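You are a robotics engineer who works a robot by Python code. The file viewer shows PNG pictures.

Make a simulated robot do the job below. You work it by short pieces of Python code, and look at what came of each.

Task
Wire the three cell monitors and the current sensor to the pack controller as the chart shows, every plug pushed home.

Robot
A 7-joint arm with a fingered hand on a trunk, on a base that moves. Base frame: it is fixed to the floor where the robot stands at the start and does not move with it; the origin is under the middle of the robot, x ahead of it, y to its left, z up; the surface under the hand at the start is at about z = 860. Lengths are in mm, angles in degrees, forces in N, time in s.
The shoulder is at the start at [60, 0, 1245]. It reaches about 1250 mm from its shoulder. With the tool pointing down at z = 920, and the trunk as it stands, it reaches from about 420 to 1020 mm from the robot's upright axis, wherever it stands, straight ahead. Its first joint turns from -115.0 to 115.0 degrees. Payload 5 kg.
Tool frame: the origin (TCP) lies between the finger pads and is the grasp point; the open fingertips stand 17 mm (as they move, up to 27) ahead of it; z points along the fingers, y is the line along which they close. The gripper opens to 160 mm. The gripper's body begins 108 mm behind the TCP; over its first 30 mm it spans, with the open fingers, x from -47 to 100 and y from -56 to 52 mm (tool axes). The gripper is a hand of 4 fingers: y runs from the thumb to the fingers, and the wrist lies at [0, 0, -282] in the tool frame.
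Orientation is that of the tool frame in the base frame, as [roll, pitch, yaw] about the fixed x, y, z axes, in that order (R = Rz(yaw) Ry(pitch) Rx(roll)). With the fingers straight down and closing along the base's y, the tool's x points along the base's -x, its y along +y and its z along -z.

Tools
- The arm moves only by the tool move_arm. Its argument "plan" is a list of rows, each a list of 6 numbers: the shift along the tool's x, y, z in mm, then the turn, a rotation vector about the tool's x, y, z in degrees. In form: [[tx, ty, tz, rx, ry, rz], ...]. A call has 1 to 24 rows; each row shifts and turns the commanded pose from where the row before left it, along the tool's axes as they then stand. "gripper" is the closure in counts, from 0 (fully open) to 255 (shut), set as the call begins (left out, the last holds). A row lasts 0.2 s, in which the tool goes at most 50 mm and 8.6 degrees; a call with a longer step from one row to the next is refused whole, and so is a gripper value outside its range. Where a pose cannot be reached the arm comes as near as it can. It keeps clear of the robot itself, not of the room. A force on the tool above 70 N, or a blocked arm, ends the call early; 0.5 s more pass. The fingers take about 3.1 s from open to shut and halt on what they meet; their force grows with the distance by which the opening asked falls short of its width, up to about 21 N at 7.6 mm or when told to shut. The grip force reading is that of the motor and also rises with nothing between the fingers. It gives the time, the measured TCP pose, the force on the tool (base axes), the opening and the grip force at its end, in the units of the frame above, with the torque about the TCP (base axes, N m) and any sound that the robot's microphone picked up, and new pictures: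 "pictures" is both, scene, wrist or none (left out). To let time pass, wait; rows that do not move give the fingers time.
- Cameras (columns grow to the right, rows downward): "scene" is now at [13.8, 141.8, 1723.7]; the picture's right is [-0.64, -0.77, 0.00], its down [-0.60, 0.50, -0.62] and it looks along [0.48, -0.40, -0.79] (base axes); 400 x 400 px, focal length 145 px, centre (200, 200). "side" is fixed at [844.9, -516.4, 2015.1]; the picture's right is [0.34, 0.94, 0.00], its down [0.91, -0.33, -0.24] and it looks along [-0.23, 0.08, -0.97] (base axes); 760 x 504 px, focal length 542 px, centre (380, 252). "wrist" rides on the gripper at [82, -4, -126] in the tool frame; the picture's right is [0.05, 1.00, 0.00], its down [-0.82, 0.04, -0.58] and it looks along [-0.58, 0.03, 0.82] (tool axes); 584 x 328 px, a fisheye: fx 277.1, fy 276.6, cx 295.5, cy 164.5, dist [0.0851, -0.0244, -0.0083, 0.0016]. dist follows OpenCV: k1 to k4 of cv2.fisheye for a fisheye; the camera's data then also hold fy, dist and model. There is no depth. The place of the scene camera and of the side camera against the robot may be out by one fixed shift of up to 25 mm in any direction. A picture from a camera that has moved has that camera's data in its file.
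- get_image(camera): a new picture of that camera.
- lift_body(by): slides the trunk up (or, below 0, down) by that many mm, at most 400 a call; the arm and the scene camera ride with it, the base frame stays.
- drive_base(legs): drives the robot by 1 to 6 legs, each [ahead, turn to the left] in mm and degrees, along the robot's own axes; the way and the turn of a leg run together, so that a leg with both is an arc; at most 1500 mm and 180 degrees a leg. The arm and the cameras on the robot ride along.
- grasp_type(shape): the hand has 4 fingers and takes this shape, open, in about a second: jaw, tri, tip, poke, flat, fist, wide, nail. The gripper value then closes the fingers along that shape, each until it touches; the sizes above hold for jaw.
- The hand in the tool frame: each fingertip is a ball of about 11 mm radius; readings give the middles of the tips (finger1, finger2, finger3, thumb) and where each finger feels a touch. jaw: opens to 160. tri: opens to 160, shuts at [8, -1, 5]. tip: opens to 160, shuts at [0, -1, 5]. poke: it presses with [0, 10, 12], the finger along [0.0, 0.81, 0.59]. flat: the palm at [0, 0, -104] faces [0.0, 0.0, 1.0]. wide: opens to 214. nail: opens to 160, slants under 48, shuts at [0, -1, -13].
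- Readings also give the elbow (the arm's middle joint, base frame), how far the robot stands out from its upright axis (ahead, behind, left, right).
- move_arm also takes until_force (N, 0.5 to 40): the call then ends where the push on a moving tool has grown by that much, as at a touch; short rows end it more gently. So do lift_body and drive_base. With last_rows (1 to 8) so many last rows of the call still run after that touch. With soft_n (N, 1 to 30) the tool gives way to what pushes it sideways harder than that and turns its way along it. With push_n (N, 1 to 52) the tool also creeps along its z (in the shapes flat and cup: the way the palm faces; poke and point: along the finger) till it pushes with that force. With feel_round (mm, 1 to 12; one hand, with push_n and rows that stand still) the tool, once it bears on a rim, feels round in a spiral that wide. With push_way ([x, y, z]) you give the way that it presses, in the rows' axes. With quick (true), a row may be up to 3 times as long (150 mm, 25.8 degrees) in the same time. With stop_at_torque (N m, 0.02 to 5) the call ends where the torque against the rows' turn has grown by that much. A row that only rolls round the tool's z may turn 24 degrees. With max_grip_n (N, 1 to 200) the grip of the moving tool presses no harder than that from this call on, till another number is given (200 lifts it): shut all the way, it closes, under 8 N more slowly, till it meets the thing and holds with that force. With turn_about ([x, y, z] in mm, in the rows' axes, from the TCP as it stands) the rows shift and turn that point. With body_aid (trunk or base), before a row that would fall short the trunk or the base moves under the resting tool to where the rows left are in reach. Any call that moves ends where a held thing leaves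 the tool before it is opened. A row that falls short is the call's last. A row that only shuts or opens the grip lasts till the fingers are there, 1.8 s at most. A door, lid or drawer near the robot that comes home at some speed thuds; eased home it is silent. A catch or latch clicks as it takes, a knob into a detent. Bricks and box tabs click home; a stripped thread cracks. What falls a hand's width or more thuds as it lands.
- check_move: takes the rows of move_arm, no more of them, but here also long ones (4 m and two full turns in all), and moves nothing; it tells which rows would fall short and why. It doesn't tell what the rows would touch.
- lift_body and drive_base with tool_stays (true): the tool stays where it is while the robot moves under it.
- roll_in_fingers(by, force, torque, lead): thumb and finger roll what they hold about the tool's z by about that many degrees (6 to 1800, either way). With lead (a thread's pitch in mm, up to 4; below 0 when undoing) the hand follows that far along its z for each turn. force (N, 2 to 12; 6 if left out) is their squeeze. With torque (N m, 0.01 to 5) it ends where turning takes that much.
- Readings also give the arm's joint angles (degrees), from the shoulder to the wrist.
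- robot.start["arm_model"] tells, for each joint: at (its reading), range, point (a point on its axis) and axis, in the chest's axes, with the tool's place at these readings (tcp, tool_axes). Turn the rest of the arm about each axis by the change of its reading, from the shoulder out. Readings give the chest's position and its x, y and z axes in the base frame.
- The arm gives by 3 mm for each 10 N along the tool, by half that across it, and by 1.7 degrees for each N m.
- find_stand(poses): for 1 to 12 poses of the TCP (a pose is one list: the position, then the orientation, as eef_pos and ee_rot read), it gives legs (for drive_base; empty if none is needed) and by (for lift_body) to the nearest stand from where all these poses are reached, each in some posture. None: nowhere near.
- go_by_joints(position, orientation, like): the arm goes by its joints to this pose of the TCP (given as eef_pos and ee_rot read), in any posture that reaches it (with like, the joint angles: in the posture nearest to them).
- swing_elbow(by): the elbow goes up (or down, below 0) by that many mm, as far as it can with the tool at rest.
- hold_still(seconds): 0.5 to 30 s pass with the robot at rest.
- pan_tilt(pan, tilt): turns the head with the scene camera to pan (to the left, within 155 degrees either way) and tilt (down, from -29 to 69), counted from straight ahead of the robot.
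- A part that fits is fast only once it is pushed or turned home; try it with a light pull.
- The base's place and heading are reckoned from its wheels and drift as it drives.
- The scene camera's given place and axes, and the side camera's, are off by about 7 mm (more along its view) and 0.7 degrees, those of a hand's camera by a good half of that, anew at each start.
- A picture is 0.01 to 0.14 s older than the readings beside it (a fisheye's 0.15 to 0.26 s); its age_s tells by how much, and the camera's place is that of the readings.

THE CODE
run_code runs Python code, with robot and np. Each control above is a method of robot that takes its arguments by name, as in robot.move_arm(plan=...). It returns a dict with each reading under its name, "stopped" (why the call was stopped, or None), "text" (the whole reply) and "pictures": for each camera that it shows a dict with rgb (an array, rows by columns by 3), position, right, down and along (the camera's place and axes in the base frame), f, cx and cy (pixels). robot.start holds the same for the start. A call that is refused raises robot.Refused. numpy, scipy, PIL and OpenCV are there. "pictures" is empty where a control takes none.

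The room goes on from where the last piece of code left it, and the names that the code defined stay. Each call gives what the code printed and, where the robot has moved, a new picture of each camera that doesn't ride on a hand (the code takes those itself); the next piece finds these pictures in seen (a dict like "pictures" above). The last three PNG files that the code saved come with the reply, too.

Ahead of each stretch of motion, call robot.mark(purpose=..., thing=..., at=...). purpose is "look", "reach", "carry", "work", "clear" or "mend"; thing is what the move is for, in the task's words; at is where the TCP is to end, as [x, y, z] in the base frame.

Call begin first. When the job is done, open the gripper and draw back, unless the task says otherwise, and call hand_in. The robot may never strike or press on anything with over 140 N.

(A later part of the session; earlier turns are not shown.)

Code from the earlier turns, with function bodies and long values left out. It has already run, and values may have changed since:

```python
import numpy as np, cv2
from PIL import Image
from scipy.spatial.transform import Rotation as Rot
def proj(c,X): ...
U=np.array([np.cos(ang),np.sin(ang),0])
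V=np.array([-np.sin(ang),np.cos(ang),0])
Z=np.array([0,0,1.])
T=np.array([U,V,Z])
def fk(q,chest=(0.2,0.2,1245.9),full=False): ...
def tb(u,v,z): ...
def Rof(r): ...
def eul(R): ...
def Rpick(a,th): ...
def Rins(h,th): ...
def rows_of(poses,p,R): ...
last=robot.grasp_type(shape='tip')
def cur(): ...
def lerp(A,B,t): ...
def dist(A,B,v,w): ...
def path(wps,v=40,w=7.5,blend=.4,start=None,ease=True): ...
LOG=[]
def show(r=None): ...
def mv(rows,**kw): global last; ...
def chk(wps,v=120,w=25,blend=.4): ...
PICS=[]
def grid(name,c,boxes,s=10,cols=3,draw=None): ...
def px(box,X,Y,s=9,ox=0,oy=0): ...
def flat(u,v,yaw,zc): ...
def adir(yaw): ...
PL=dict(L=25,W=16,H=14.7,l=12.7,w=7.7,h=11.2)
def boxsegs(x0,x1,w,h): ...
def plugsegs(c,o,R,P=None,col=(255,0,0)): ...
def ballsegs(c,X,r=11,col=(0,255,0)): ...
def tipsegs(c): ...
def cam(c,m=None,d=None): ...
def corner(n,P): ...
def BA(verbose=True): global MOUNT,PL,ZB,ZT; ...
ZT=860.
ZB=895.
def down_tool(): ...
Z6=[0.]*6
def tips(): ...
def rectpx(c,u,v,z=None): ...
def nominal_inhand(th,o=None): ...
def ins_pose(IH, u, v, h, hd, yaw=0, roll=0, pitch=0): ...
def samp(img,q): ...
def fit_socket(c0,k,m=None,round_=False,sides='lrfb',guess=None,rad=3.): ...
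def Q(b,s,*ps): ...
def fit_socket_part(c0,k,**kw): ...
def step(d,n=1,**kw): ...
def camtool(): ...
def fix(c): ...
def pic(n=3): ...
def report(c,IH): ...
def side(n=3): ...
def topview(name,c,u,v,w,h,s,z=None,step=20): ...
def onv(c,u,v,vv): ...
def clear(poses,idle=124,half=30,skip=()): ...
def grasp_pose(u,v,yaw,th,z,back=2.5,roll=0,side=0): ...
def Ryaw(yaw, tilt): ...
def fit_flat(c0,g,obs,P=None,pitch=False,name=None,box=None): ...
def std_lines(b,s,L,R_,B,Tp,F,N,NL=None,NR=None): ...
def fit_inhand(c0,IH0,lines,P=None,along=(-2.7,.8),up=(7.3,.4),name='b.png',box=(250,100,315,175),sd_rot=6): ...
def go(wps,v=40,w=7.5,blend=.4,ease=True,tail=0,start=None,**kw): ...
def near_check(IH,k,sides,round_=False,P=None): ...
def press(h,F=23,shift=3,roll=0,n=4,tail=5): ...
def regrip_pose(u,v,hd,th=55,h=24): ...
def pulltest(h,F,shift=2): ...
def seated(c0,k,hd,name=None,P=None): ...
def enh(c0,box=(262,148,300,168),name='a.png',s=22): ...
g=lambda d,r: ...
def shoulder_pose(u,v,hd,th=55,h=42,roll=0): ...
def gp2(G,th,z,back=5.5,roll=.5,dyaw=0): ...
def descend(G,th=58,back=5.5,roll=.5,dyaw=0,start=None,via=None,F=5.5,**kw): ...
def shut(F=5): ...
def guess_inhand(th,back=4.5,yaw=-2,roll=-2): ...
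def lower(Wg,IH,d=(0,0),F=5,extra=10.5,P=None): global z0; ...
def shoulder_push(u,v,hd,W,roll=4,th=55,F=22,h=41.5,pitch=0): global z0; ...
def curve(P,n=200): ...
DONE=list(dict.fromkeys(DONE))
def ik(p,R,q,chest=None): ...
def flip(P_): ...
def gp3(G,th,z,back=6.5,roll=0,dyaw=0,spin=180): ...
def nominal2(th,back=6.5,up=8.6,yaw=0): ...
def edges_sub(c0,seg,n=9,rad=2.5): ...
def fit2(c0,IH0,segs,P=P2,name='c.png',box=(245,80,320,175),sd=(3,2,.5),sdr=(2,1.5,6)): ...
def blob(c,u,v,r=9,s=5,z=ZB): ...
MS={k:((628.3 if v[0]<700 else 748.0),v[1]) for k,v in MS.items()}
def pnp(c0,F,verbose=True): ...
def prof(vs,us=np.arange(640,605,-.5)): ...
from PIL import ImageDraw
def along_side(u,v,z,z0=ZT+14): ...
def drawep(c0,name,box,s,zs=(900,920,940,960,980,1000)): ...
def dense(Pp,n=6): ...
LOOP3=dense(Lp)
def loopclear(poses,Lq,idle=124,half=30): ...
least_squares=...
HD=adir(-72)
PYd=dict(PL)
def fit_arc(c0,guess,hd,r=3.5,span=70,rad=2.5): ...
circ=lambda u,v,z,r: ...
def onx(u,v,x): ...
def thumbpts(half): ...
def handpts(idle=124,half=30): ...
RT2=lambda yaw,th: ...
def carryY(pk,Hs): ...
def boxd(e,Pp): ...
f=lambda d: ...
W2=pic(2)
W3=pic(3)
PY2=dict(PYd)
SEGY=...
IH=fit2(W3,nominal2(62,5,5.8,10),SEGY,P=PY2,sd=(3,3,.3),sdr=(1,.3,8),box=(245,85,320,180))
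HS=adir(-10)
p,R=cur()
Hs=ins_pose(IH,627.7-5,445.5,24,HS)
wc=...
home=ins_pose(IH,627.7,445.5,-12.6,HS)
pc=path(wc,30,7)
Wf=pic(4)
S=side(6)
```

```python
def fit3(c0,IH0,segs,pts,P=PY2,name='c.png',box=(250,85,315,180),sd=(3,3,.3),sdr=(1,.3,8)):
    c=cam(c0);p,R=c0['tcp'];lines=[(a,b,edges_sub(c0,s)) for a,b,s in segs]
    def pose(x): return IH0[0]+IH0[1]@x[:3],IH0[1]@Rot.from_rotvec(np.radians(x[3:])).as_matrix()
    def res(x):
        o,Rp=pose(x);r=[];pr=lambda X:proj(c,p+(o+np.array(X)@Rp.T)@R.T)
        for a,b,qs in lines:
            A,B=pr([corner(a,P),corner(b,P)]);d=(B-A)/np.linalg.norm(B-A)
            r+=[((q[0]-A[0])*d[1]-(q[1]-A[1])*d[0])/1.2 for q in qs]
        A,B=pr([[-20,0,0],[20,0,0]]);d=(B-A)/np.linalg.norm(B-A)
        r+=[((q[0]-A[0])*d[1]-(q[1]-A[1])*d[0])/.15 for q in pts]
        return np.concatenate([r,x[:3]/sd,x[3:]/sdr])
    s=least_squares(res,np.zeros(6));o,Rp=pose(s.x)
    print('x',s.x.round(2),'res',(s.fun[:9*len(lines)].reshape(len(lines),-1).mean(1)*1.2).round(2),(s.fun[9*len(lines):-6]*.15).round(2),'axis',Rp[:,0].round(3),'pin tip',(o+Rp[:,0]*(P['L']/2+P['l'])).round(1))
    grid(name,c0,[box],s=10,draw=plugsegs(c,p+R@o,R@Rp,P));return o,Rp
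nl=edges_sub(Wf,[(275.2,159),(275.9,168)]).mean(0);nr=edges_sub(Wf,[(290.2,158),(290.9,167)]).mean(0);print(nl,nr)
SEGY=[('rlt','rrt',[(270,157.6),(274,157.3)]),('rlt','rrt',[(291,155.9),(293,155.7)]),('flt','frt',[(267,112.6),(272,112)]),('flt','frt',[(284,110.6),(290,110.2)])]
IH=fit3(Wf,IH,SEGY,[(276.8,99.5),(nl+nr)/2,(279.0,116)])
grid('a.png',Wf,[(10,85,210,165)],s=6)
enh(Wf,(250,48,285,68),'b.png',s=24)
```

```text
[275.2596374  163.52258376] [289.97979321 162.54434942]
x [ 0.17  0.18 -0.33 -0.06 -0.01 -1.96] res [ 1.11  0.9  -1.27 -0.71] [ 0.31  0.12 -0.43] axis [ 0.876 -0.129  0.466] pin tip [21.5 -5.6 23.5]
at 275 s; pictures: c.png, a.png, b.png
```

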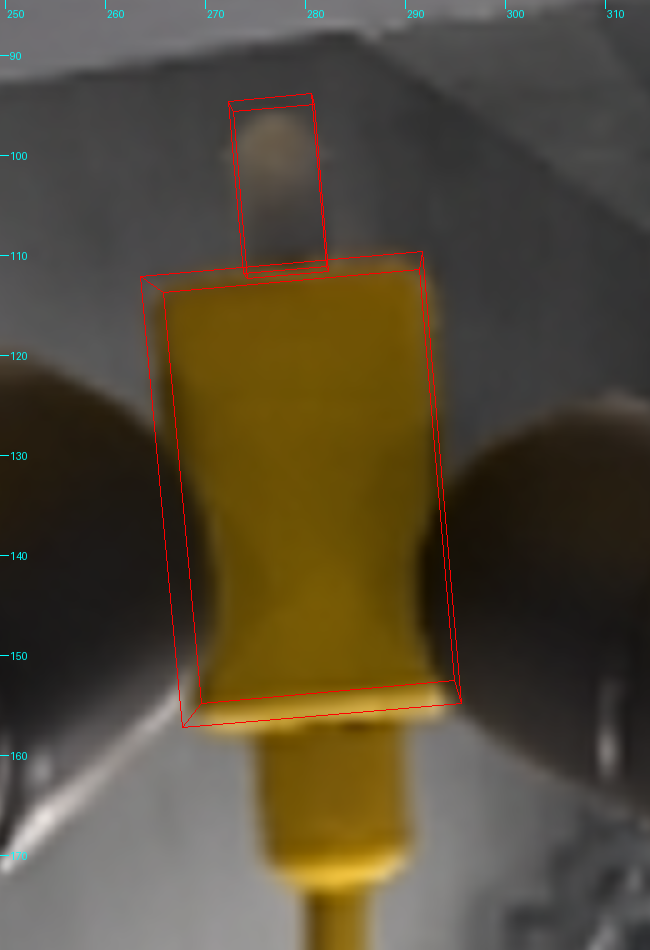

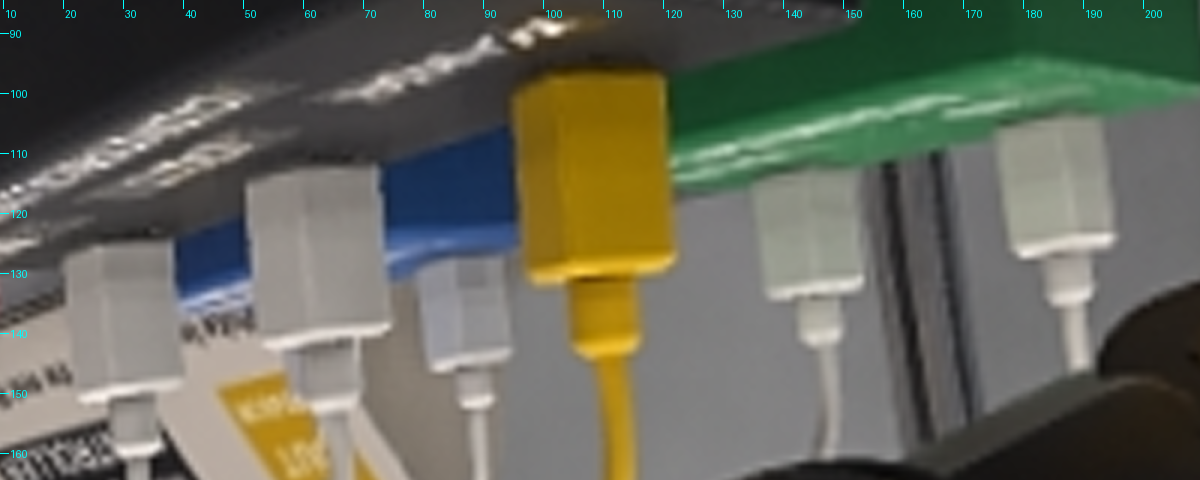

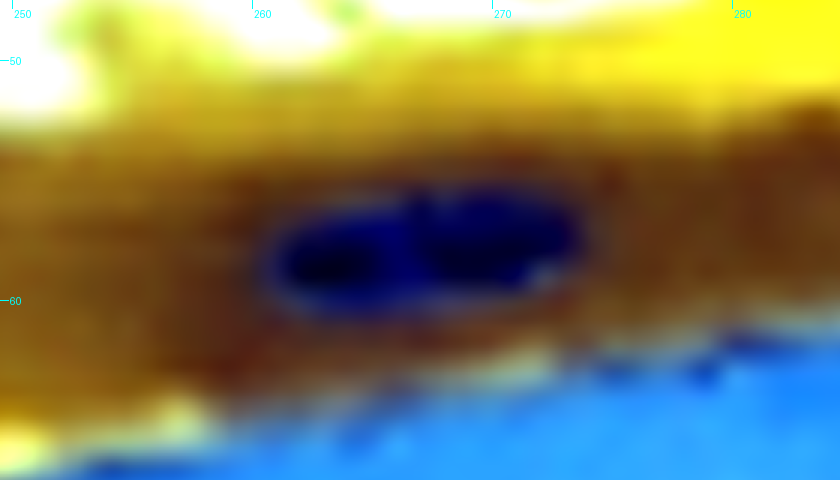

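```python
MS['S']=(627.8,445.2)
F3=[('S','0',np.array([267.3,57.9]),.25),('K_S','s',np.array([109.5,129.2]),.6),('K_S','n',np.array([110.3,142.6]),.8),('K_OUT','s',np.array([63.6,140.3]),.6),('K_OUT','n',np.array([65.2,151.8]),.8),
('K_IN','s',np.array([31.3,149.2]),.6),('K_IN','n',np.array([32.5,159]),.8),('B_IN','s',np.array([88,144.6]),.5),('A_OUT','s',np.array([145.3,132.3]),.5),('A_IN','s',np.array([186.8,125.3]),.5),('A_IN','n',np.array([187.8,134.3]),.6),('A_OUT','n',np.array([146.4,140.8]),.6)]
d,app=pnp(Wf,F3);sA=T@app(tb(*MS['S'],ZB));print('S appears at',sA.round(2))
p,R=Wf['tcp'];tip=T@(p+R@(IH[0]+IH[1][:,0]*(PL['L']/2+10)));print('pin tip',tip.round(2),'rel',(tip-sA).round(2),'axis',(T@R@IH[1][:,0]).round(3))
# draw the held plug into the overhead picture, moved by the same offset
off=tb(*MS['S'],ZB)-sA@T
S=side(10)
def zoomside(name,u,v,segs,w=70,h=56,s=14):
    topview(name,S,u,v,w,h,s,z=ZB,step=10);im=Image.open(name);d_=ImageDraw.Draw(im)
    for X in segs:
        q=[]
        for x in X:
            dd=x-S['position'];y=T@(S['position']+dd*(ZB-S['position'][2])/dd[2]);q.append(((v-y[1]+w/2)*s,(u-y[0]+h/2)*s))
        d_.line(q,fill=(255,0,0))
    im.save(name)
body=lambda o,Rw,P=PY2:[o+sg@Rw.T for sg in boxsegs(-P['L']/2,P['L']/2,P['W'],P['H'])]
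zoomside('a.png',612,450,body(p+R@IH[0]+off,R@IH[1])+[np.array([tb(MS['S'][0]+3.5*np.cos(a),MS['S'][1]+3.5*np.sin(a),ZB) for a in np.linspace(0,6.3,20)])])
n_=-HD;zoomside('b.png',622,317,body(tb(*MS['K_S'],ZB+PL['L']/2),np.array([-Z,np.cross(n_,-Z),n_]).T))
```

```text
x [ 5.440e+00  2.190e+00 -1.370e+00 -3.400e-01 -1.000e-02 -5.400e-01
  2.536e+01  3.535e+01] sd [0.9  0.38 0.58 0.14 0.17 0.15 0.48 0.54] 
res [-0.3 -0.1  0.5  0.   1.6 -0.4 -0.5  0.2 -0.4  0.  -0.7  0.1 -0.2  0.3
 -0.5 -1.   0.2  0.8  0.2  0.3  0.4 -0.2  0.3  0. ]
S appears at [622.69 444.78 894.75]
pin tip [621.1  448.08 917.86] rel [-1.59  3.3  23.11] axis [ 0.011  0.036 -0.999]
at 275 s; pictures: a.png, b.png
```

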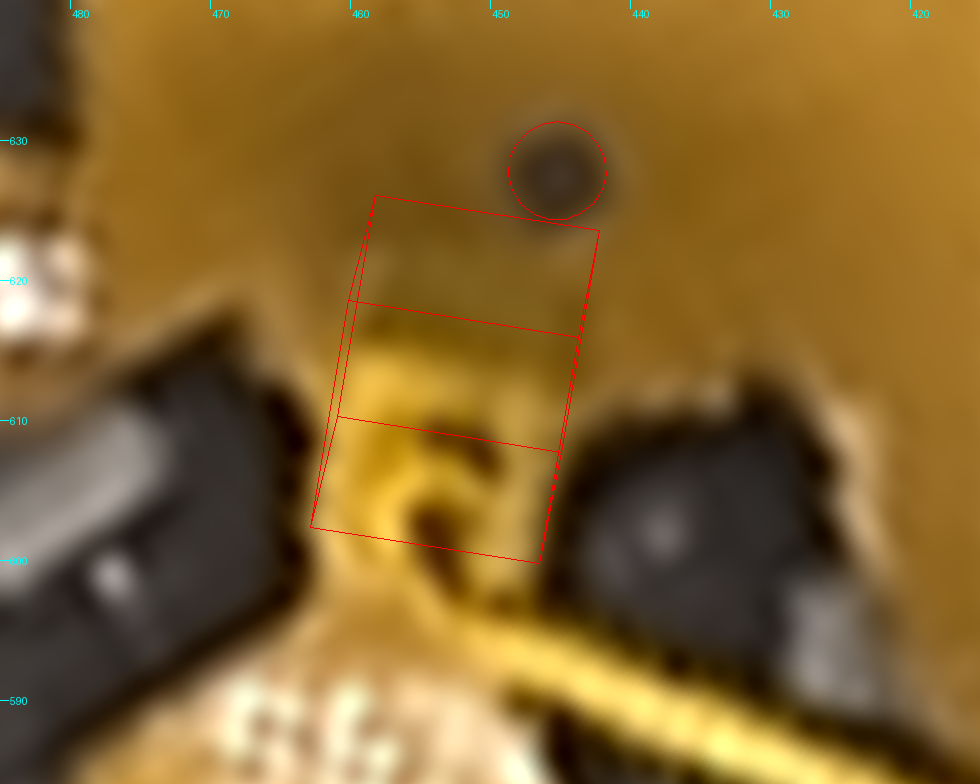

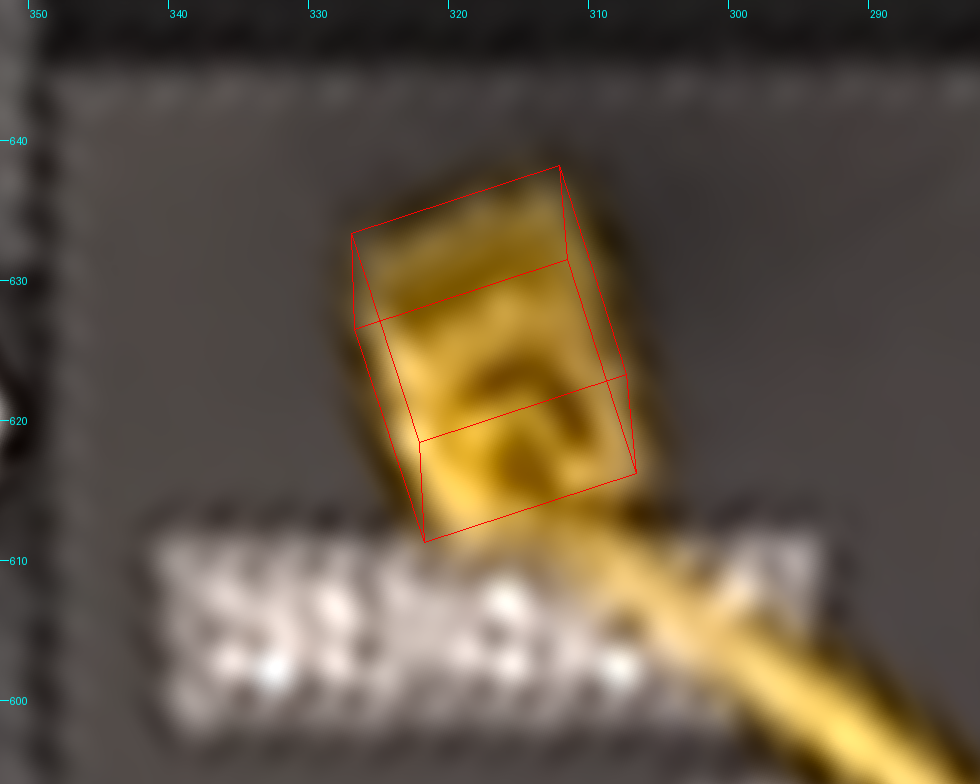

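```python
ZB3=894.3
e=ins_pose(IH,625.3,444.2,ZB3-ZB+4.5-2.64,HS,roll=1)
robot.mark(purpose='carry',thing='yellow plug for sensor OUT',at=[float(x) for x in e[0]])
go([e],v=10,w=3,tail=2,start=Wf['tcp']);tips()
Wg=pic(4);p,R=Wg['tcp'];tip=T@(p+R@(IH[0]+IH[1][:,0]*(PL['L']/2+10)));print('pin tip',tip.round(2),'axis',(T@R@IH[1][:,0]).round(3))
grid('c.png',Wg,[(250,70,305,125)],s=16)
S=side(10);off=tb(627.6,445.2,ZB)-tb(625.3,444.2,ZB3)
zoomside('a.png',618,448,body(p+R@IH[0]+off,R@IH[1])+[np.array([tb(627.6+3.5*np.cos(a),445.2+3.5*np.sin(a),ZB) for a in np.linspace(0,6.3,20)])])
topview('b.png',S,618,448,70,56,14,z=ZB,step=10)
```

```text
t 276.5 uvz [616.2 447.9 930.6] rpy [165.4, 60.0, 104.2] F(uvz) [-0.2 -0.4 -0.7] M [ 0.03 -0.02  0.01] w 10.6 gf 9.8 q [-52, 90, -67, 118, -41, -11, 57] stop: None
   > mean force: [0.09, -0.16, 0.06]
   > touch: [-, [-0.9, 7.0, 5.8], -, [1.4, -9.2, 5.1]]
   > joints allow a turn about the tool's z of: [260.0, -50.0]
tips tool [[29.7, 93.8, 4.7], [0.1, 14.4, 6.0], [-30.2, 93.5, 3.5], [0.1, -19.5, 4.5]] heights [54.8, 69.8, 107.2, 66.3]
touch [None, [-0.9, 7.0, 5.8], None, [1.4, -9.2, 5.1]]
pin tip [625.26 443.5  900.03] axis [-0.02   0.001 -1.   ]
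at 277 s; pictures: scene, side, c.png, a.png, b.png
```

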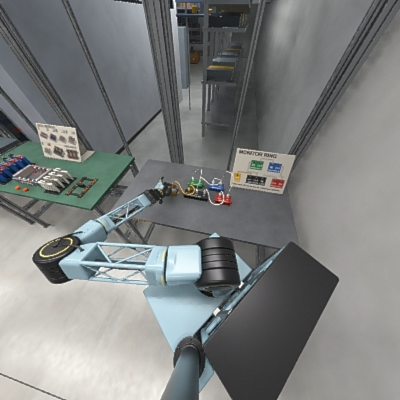

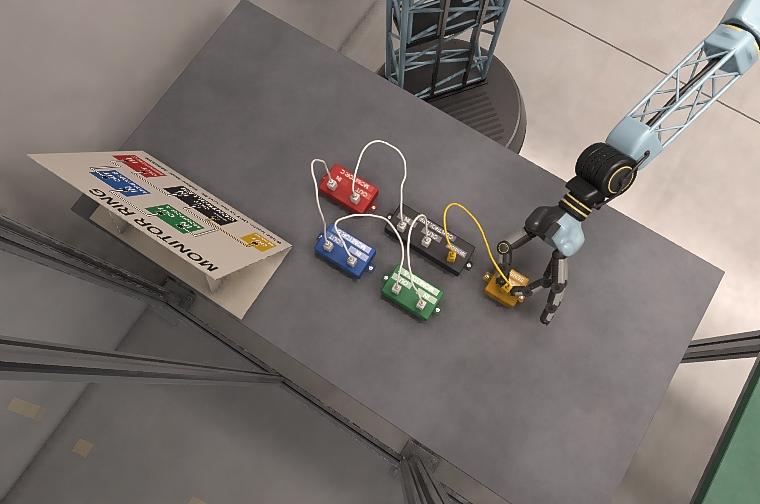

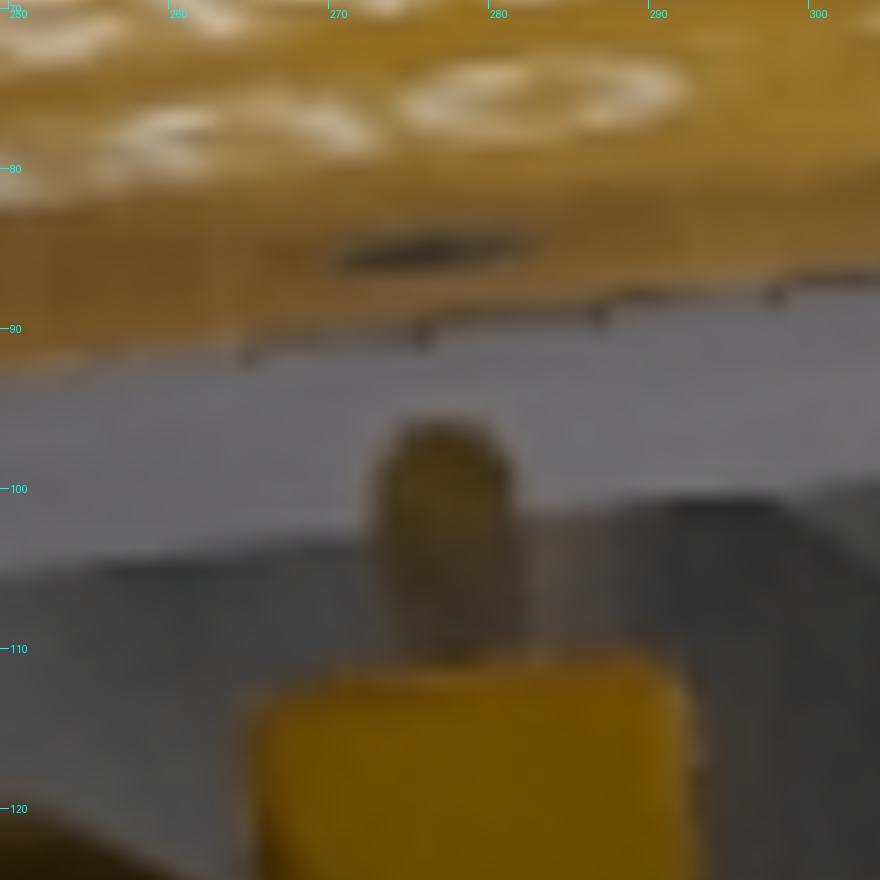

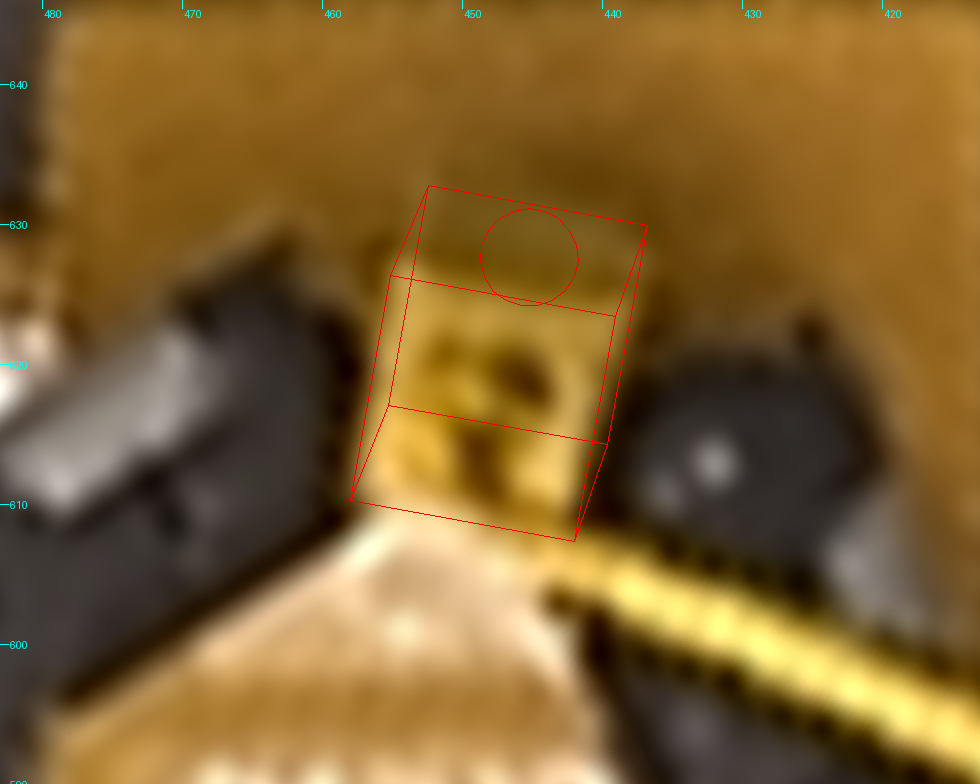

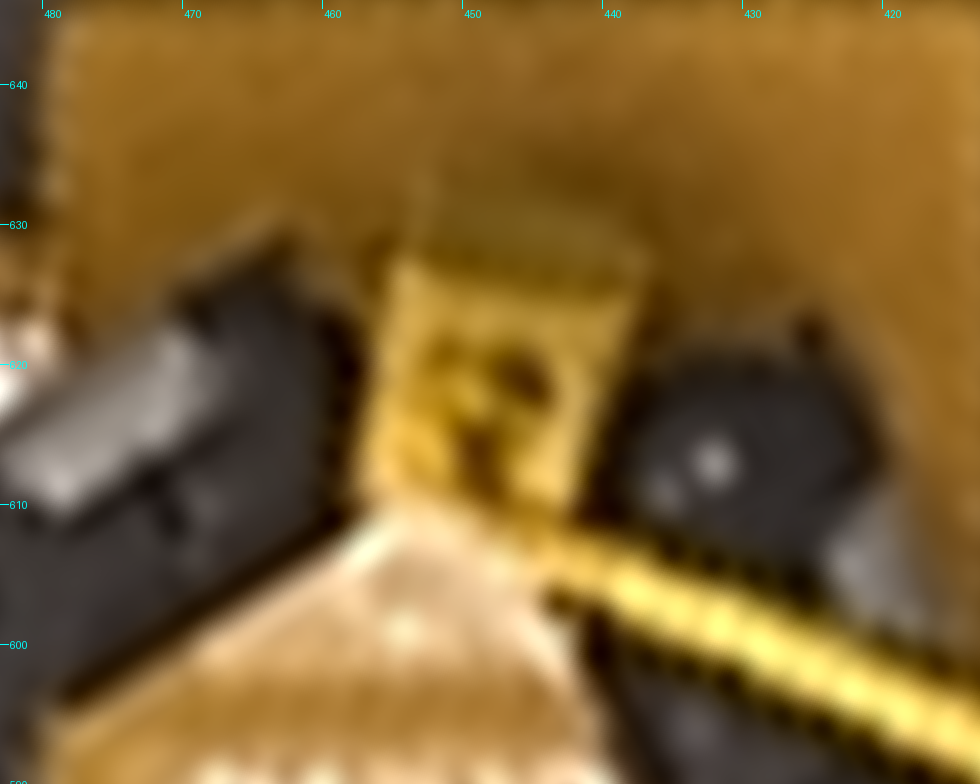

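```python
p,R=Wg['tcp'];z0=p[2]-6.2
R=cur()[1];f=lambda d:[float(x) for x in R.T@d]+[0.,0.,0.]
robot.mark(purpose='work',thing='yellow plug into sensor OUT',at=[float(x) for x in p-Z*16])
mv([f(-U*.35+V*.35-Z*1.5)]+[f(-Z*1.5)]*9,until_force=4.5);show();print('depth',round(z0-cur()[0][2],1));tips()
W=pic(3);grid('a.png',W,[(245,80,320,180)],s=9)
```

```text
t 278.9 uvz [615.7 448.6 921.1] rpy [165.4, 60.2, 104.3] F(uvz) [-0.  -0.5  0.2] M [-0.02  0.01  0.03] w 10.9 gf 19.0 q [-53, 90, -67, 117, -40, -11, 57] stop: stopped in row 9: the force on the tool changed by as much as was asked; the commanded pose now lies on the row's line, as far along as the tool got
   > touch: [-, [-1.2, 6.3, 4.8], -, [0.7, -8.6, 5.2]]
   > joints allow a turn about the tool's z of: [260.0, -50.0]
   > stopped in row 9: the force on the tool changed by as much as was asked; the commanded pose now lies on the row's line, as far along as the tool got
depth 3.4
tips tool [[30.8, 95.1, 3.5], [-0.8, 13.7, 5.8], [-30.2, 93.5, 3.5], [0.1, -19.5, 4.5]] heights [45.0, 61.1, 97.7, 56.8]
touch [None, [-1.2, 6.3, 4.8], None, [0.7, -8.6, 5.2]]
at 279 s; pictures: scene, side, a.png
```

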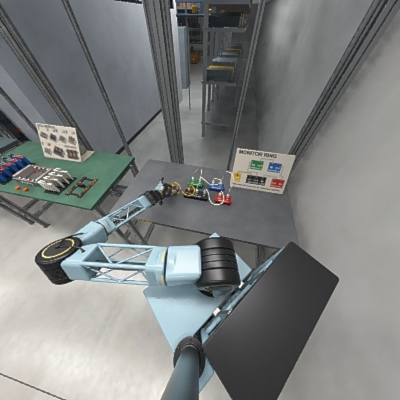

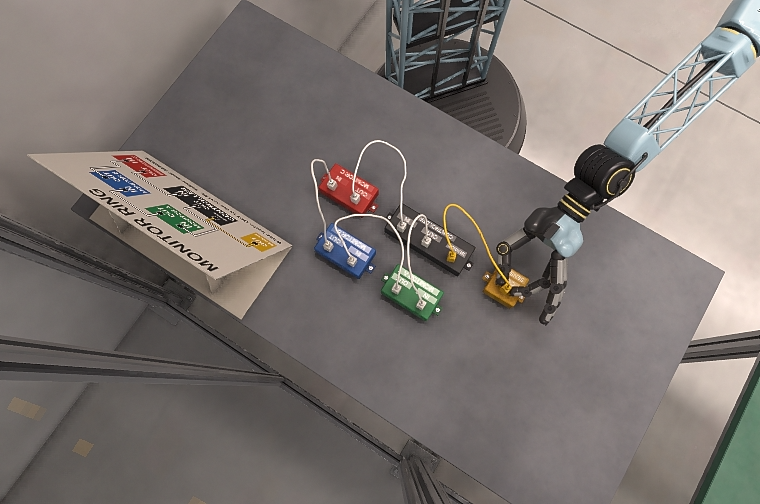

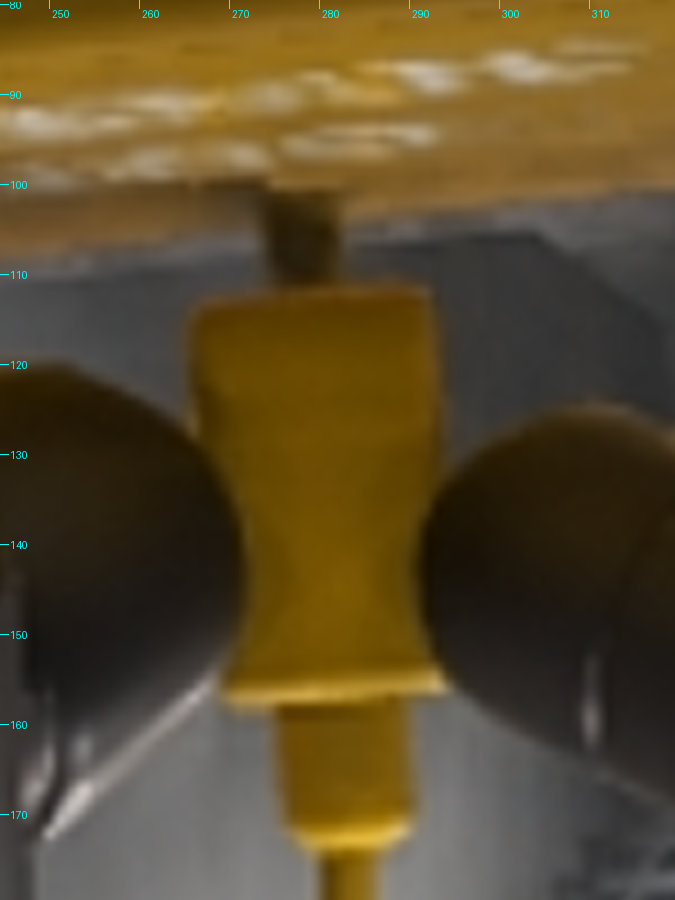

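```python
press(HS,F=23,shift=3,roll=0,n=4,tail=3)
W=pic(3);grid('b.png',W,[(235,85,330,185)],s=9)
```

```text
t 280.4 uvz [617.1 446.4 914.1] rpy [165.2, 60.5, 103.9] F(uvz) [-6.7 -0.  20.1] M [-0.04 -0.03  0.01] w 11.5 gf 21.3 q [-53, 92, -66, 116, -39, -11, 57] stop: None
   > mean force: [-3.19, 5.28, 16.77]
   > touch: [-, [-0.5, 8.0, 4.4], -, [0.7, -9.3, 3.8]]
   > joints allow a turn about the tool's z of: [320.0, -50.0]
   > heard: snap
tips tool [[30.8, 94.2, 4.5], [-0.1, 15.1, 6.6], [-30.4, 94.9, 4.5], [-0.2, -18.5, 2.9]] heights [37.4, 53.3, 90.8, 51.0]
touch [None, [-0.5, 8.0, 4.4], None, [0.7, -9.3, 3.8]]
depth 10.4
at 280 s; pictures: scene, side, b.png
```

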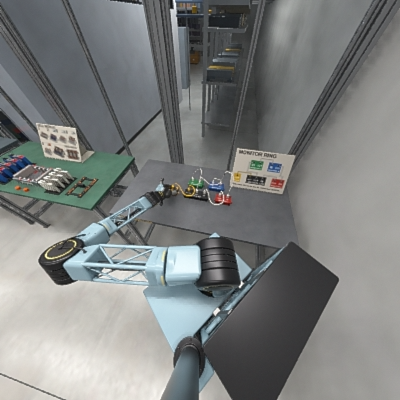

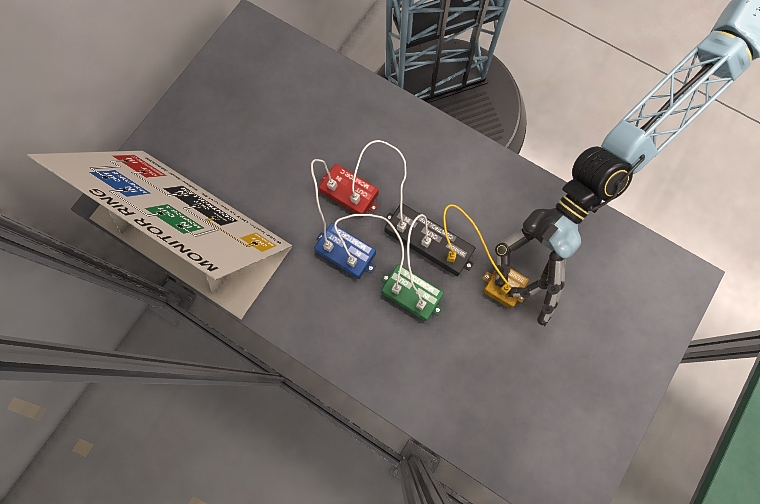

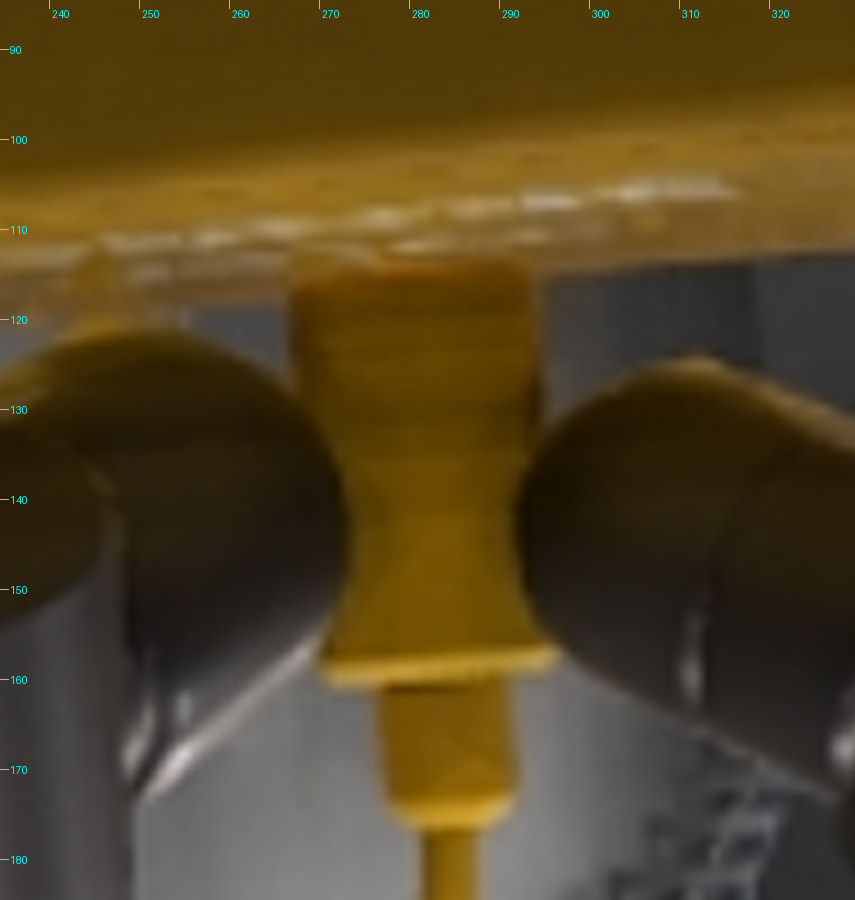

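```python
za=cur()[0][2];step(Z*11-HS*3.2,4,tail=2);print('rose',round(cur()[0][2]-za,1))
W=pic(3);grid('b.png',W,[(235,85,330,185)],s=9)
```

```text
t 281.7 uvz [616.8 448.1 914.8] rpy [165.5, 59.9, 104.3] F(uvz) [-2.1 -0.6 -2.8] M [-0.02  0.02  0.01] w 10.6 gf 21.0 q [-52, 91, -66, 117, -39, -11, 56] stop: None
   > mean force: [-2.63, 1.83, -2.44]
   > touch: [-, [-0.6, 7.2, 5.7], -, [0.7, -8.7, 5.0]]
   > joints allow a turn about the tool's z of: [260.0, -50.0]
rose 0.7
at 282 s; pictures: scene, side, b.png
```

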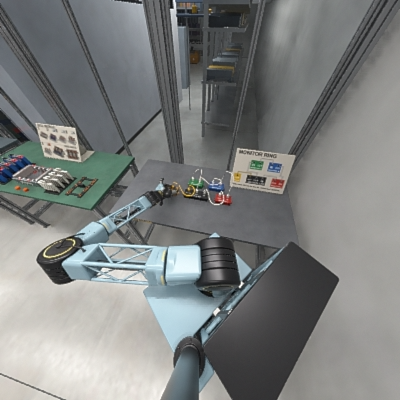

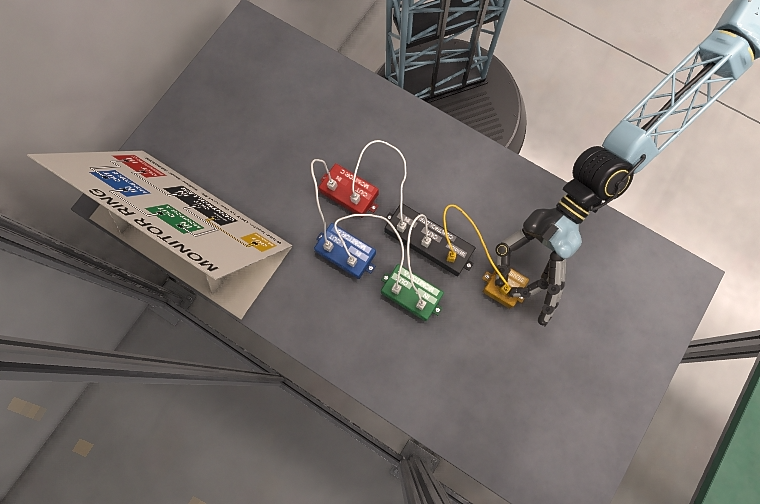

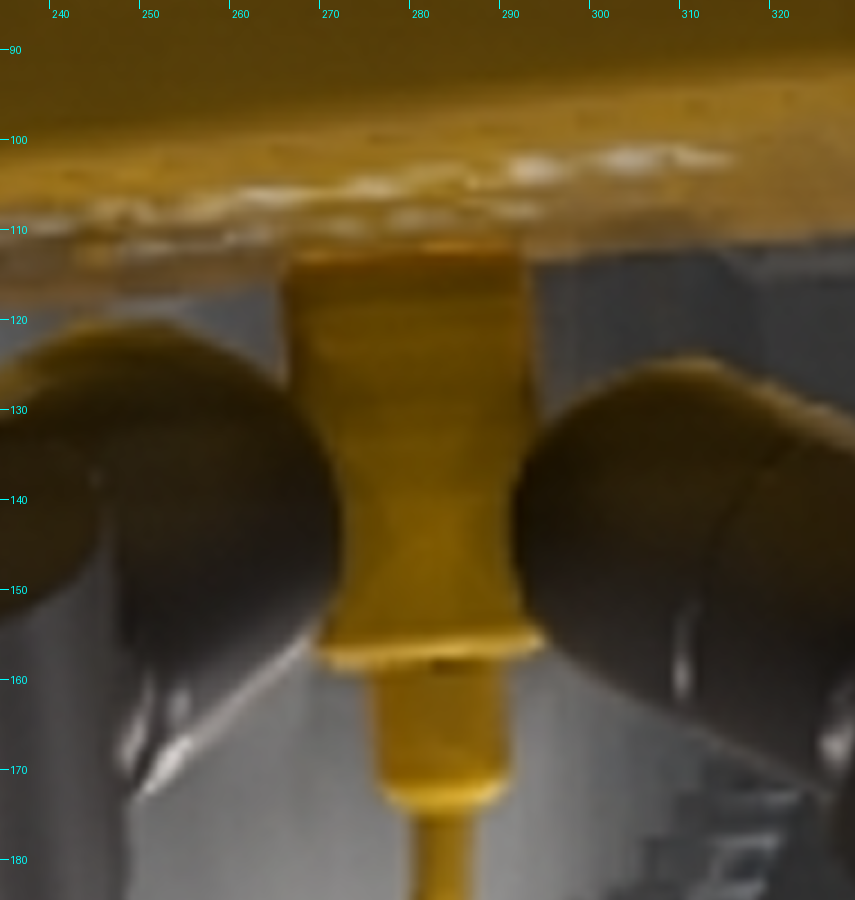

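```python
DONE.append('S')
p,R=cur()
Rend=Rot.from_rotvec(np.radians(-Z*15)).as_matrix()@R
wp=[(p-HS*45+Z*14+V*4,R),(tb(495,520,975),Rend)]
ps=path(wp,25,6);chk(wp);clear(ps[2:],124,28)
robot.mark(purpose='clear',thing='yellow plug in sensor OUT',at=[float(x) for x in wp[-1][0]])
mv([Z6],gripper=210);show()
rows=rows_of(ps,*cur());k=next(i for i,(a,b) in enumerate(ps) if (a-p)@HS<-50)+1
mv(rows[:k]);show()
if not last['stopped']:mv(rows[k:]+[Z6],gripper=0);show()
W=pic(5);Image.fromarray(W['rgb']).resize((1460,820),Image.LANCZOS).save('a.png')
S=side(6);topview('c.png',S,640,230,600,360,2.2,z=ZB,step=20)
```

```text
2 rows: every row is in reach
clearance: {'S': (39, 0, [0.0, -28.0, 8.0]), 'table': (44, 0, [85.0, 0.0, -126.0])}
t 283.4 uvz [617.2 448.3 915.4] rpy [165.3, 60.1, 104.2] F(uvz) [-0.3  0.1 -0.5] M [-0.01  0.02  0.  ] w 28.0 gf 0.0 q [-52, 91, -66, 117, -39, -11, 56] stop: None
   > mean force: [-0.89, 0.78, -0.91]
   > joints allow a turn about the tool's z of: [260.0, -50.0]
t 284.5 uvz [566.6 464.7 932.9] rpy [165.7, 59.9, 103.0] F(uvz) [ 0.5 -0.6  0.8] M [ 0.02 -0.   -0.04] w 27.5 gf 0.1 q [-56, 84, -63, 119, -41, -3, 56] stop: None
   > joints allow a turn about the tool's z of: [250.0, -110.0]
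t 286.2 uvz [494.8 520.  973.7] rpy [165.8, 60.0, 89.7] F(uvz) [ 0.3  0.  -0.4] M [-0.02  0.02  0.04] w 115.7 gf 0.2 q [-52, 65, -48, 110, -37, 31, 50] stop: None
   > joints allow a turn about the tool's z of: [190.0, -240.0]
at 287 s; pictures: scene, side, a.png, c.png
```

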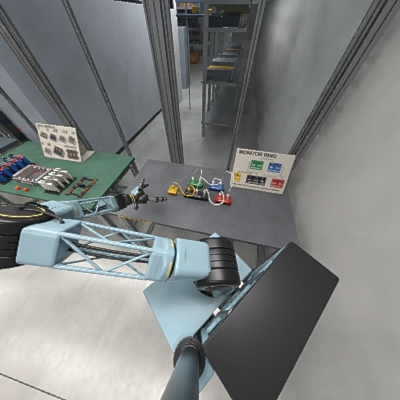

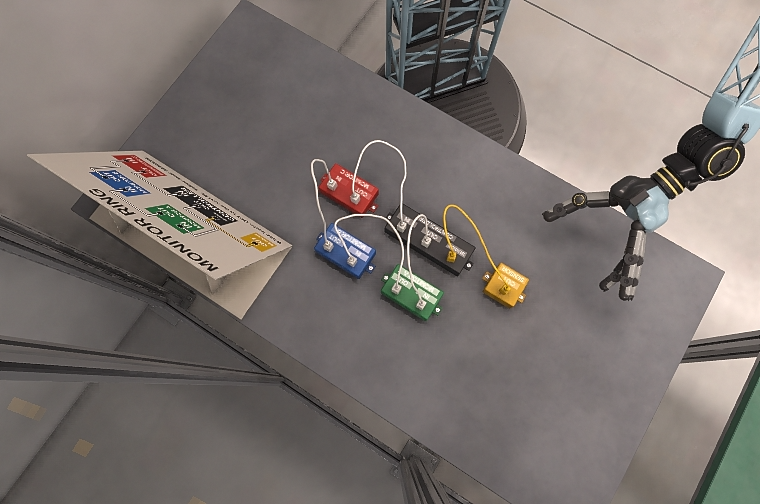

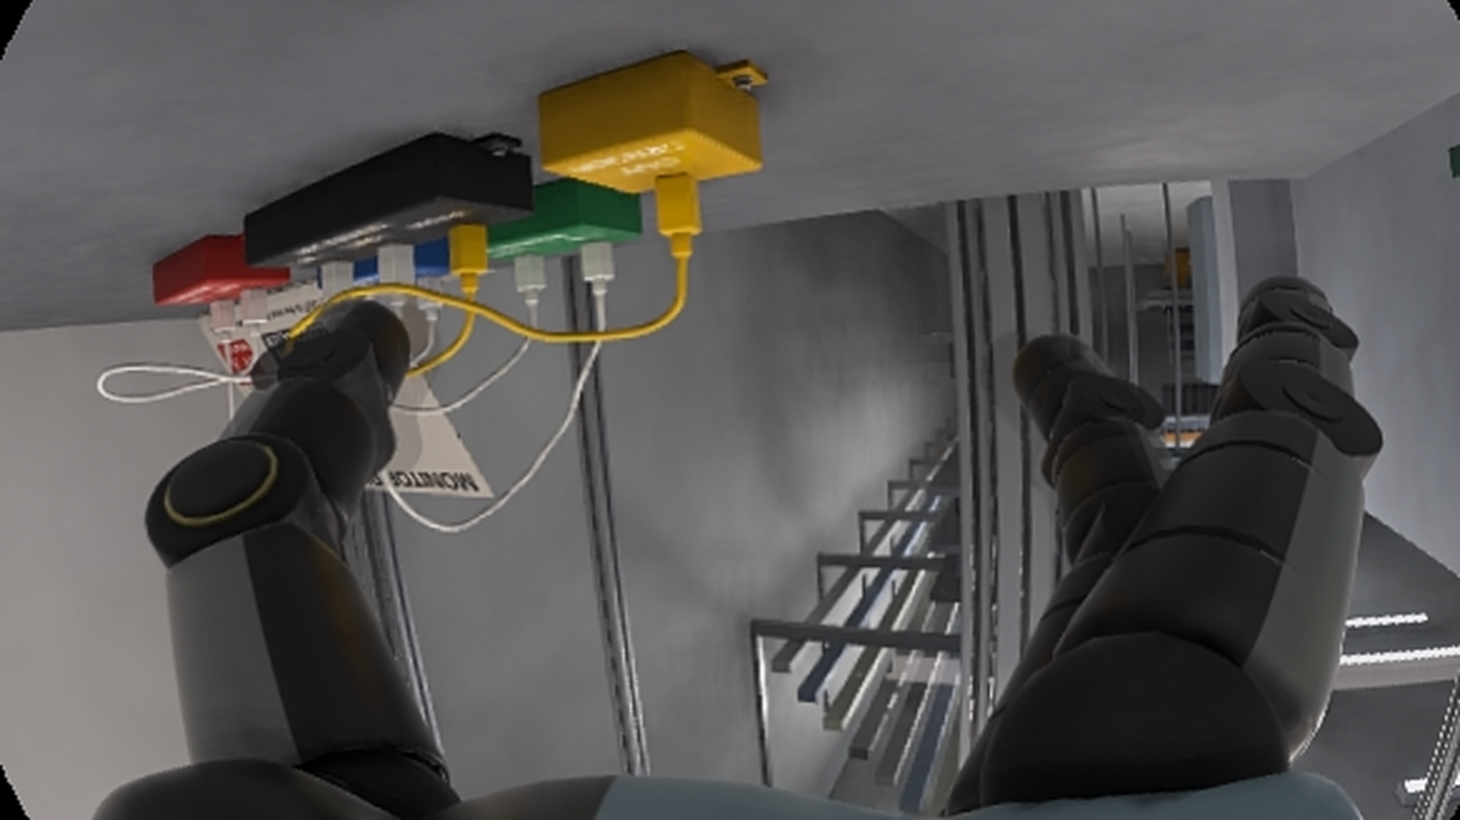

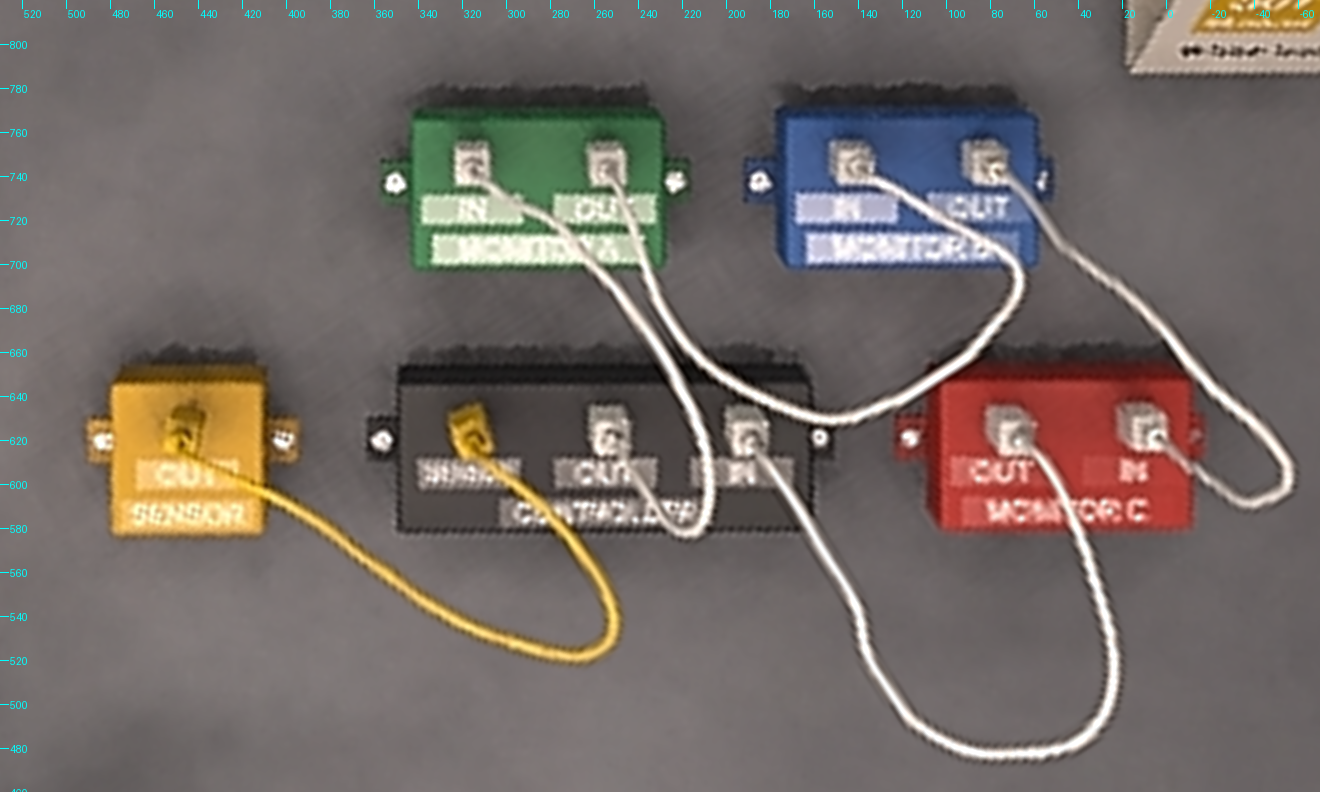

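```python
W=pic(6)
im=Image.fromarray(W['rgb']).crop((50,10,320,150)).rotate(180).resize((1350,700),Image.LANCZOS);im.save('a.png')
S=side(6);Image.fromarray(S['rgb']).crop((20,130,310,330)).rotate(180).resize((1160,800),Image.LANCZOS).save('b.png')
c0=PICS[73];Image.fromarray(c0['rgb']).crop((0,70,380,260)).rotate(180).resize((1330,665),Image.LANCZOS).save('c.png')
print(max(np.linalg.norm(r['ft_force']) for r in LOG).round(1),[l for r in LOG for l in r['text'].split('\n') if 'heard' in l])
```

```text
31.3 ['heard: snap', 'heard: snap', 'heard: snap', 'heard: snap', 'heard: snap', 'heard: snap', 'heard: snap', 'heard: snap', 'heard: snap', 'heard: snap']
at 287 s; pictures: a.png, b.png, c.png
```

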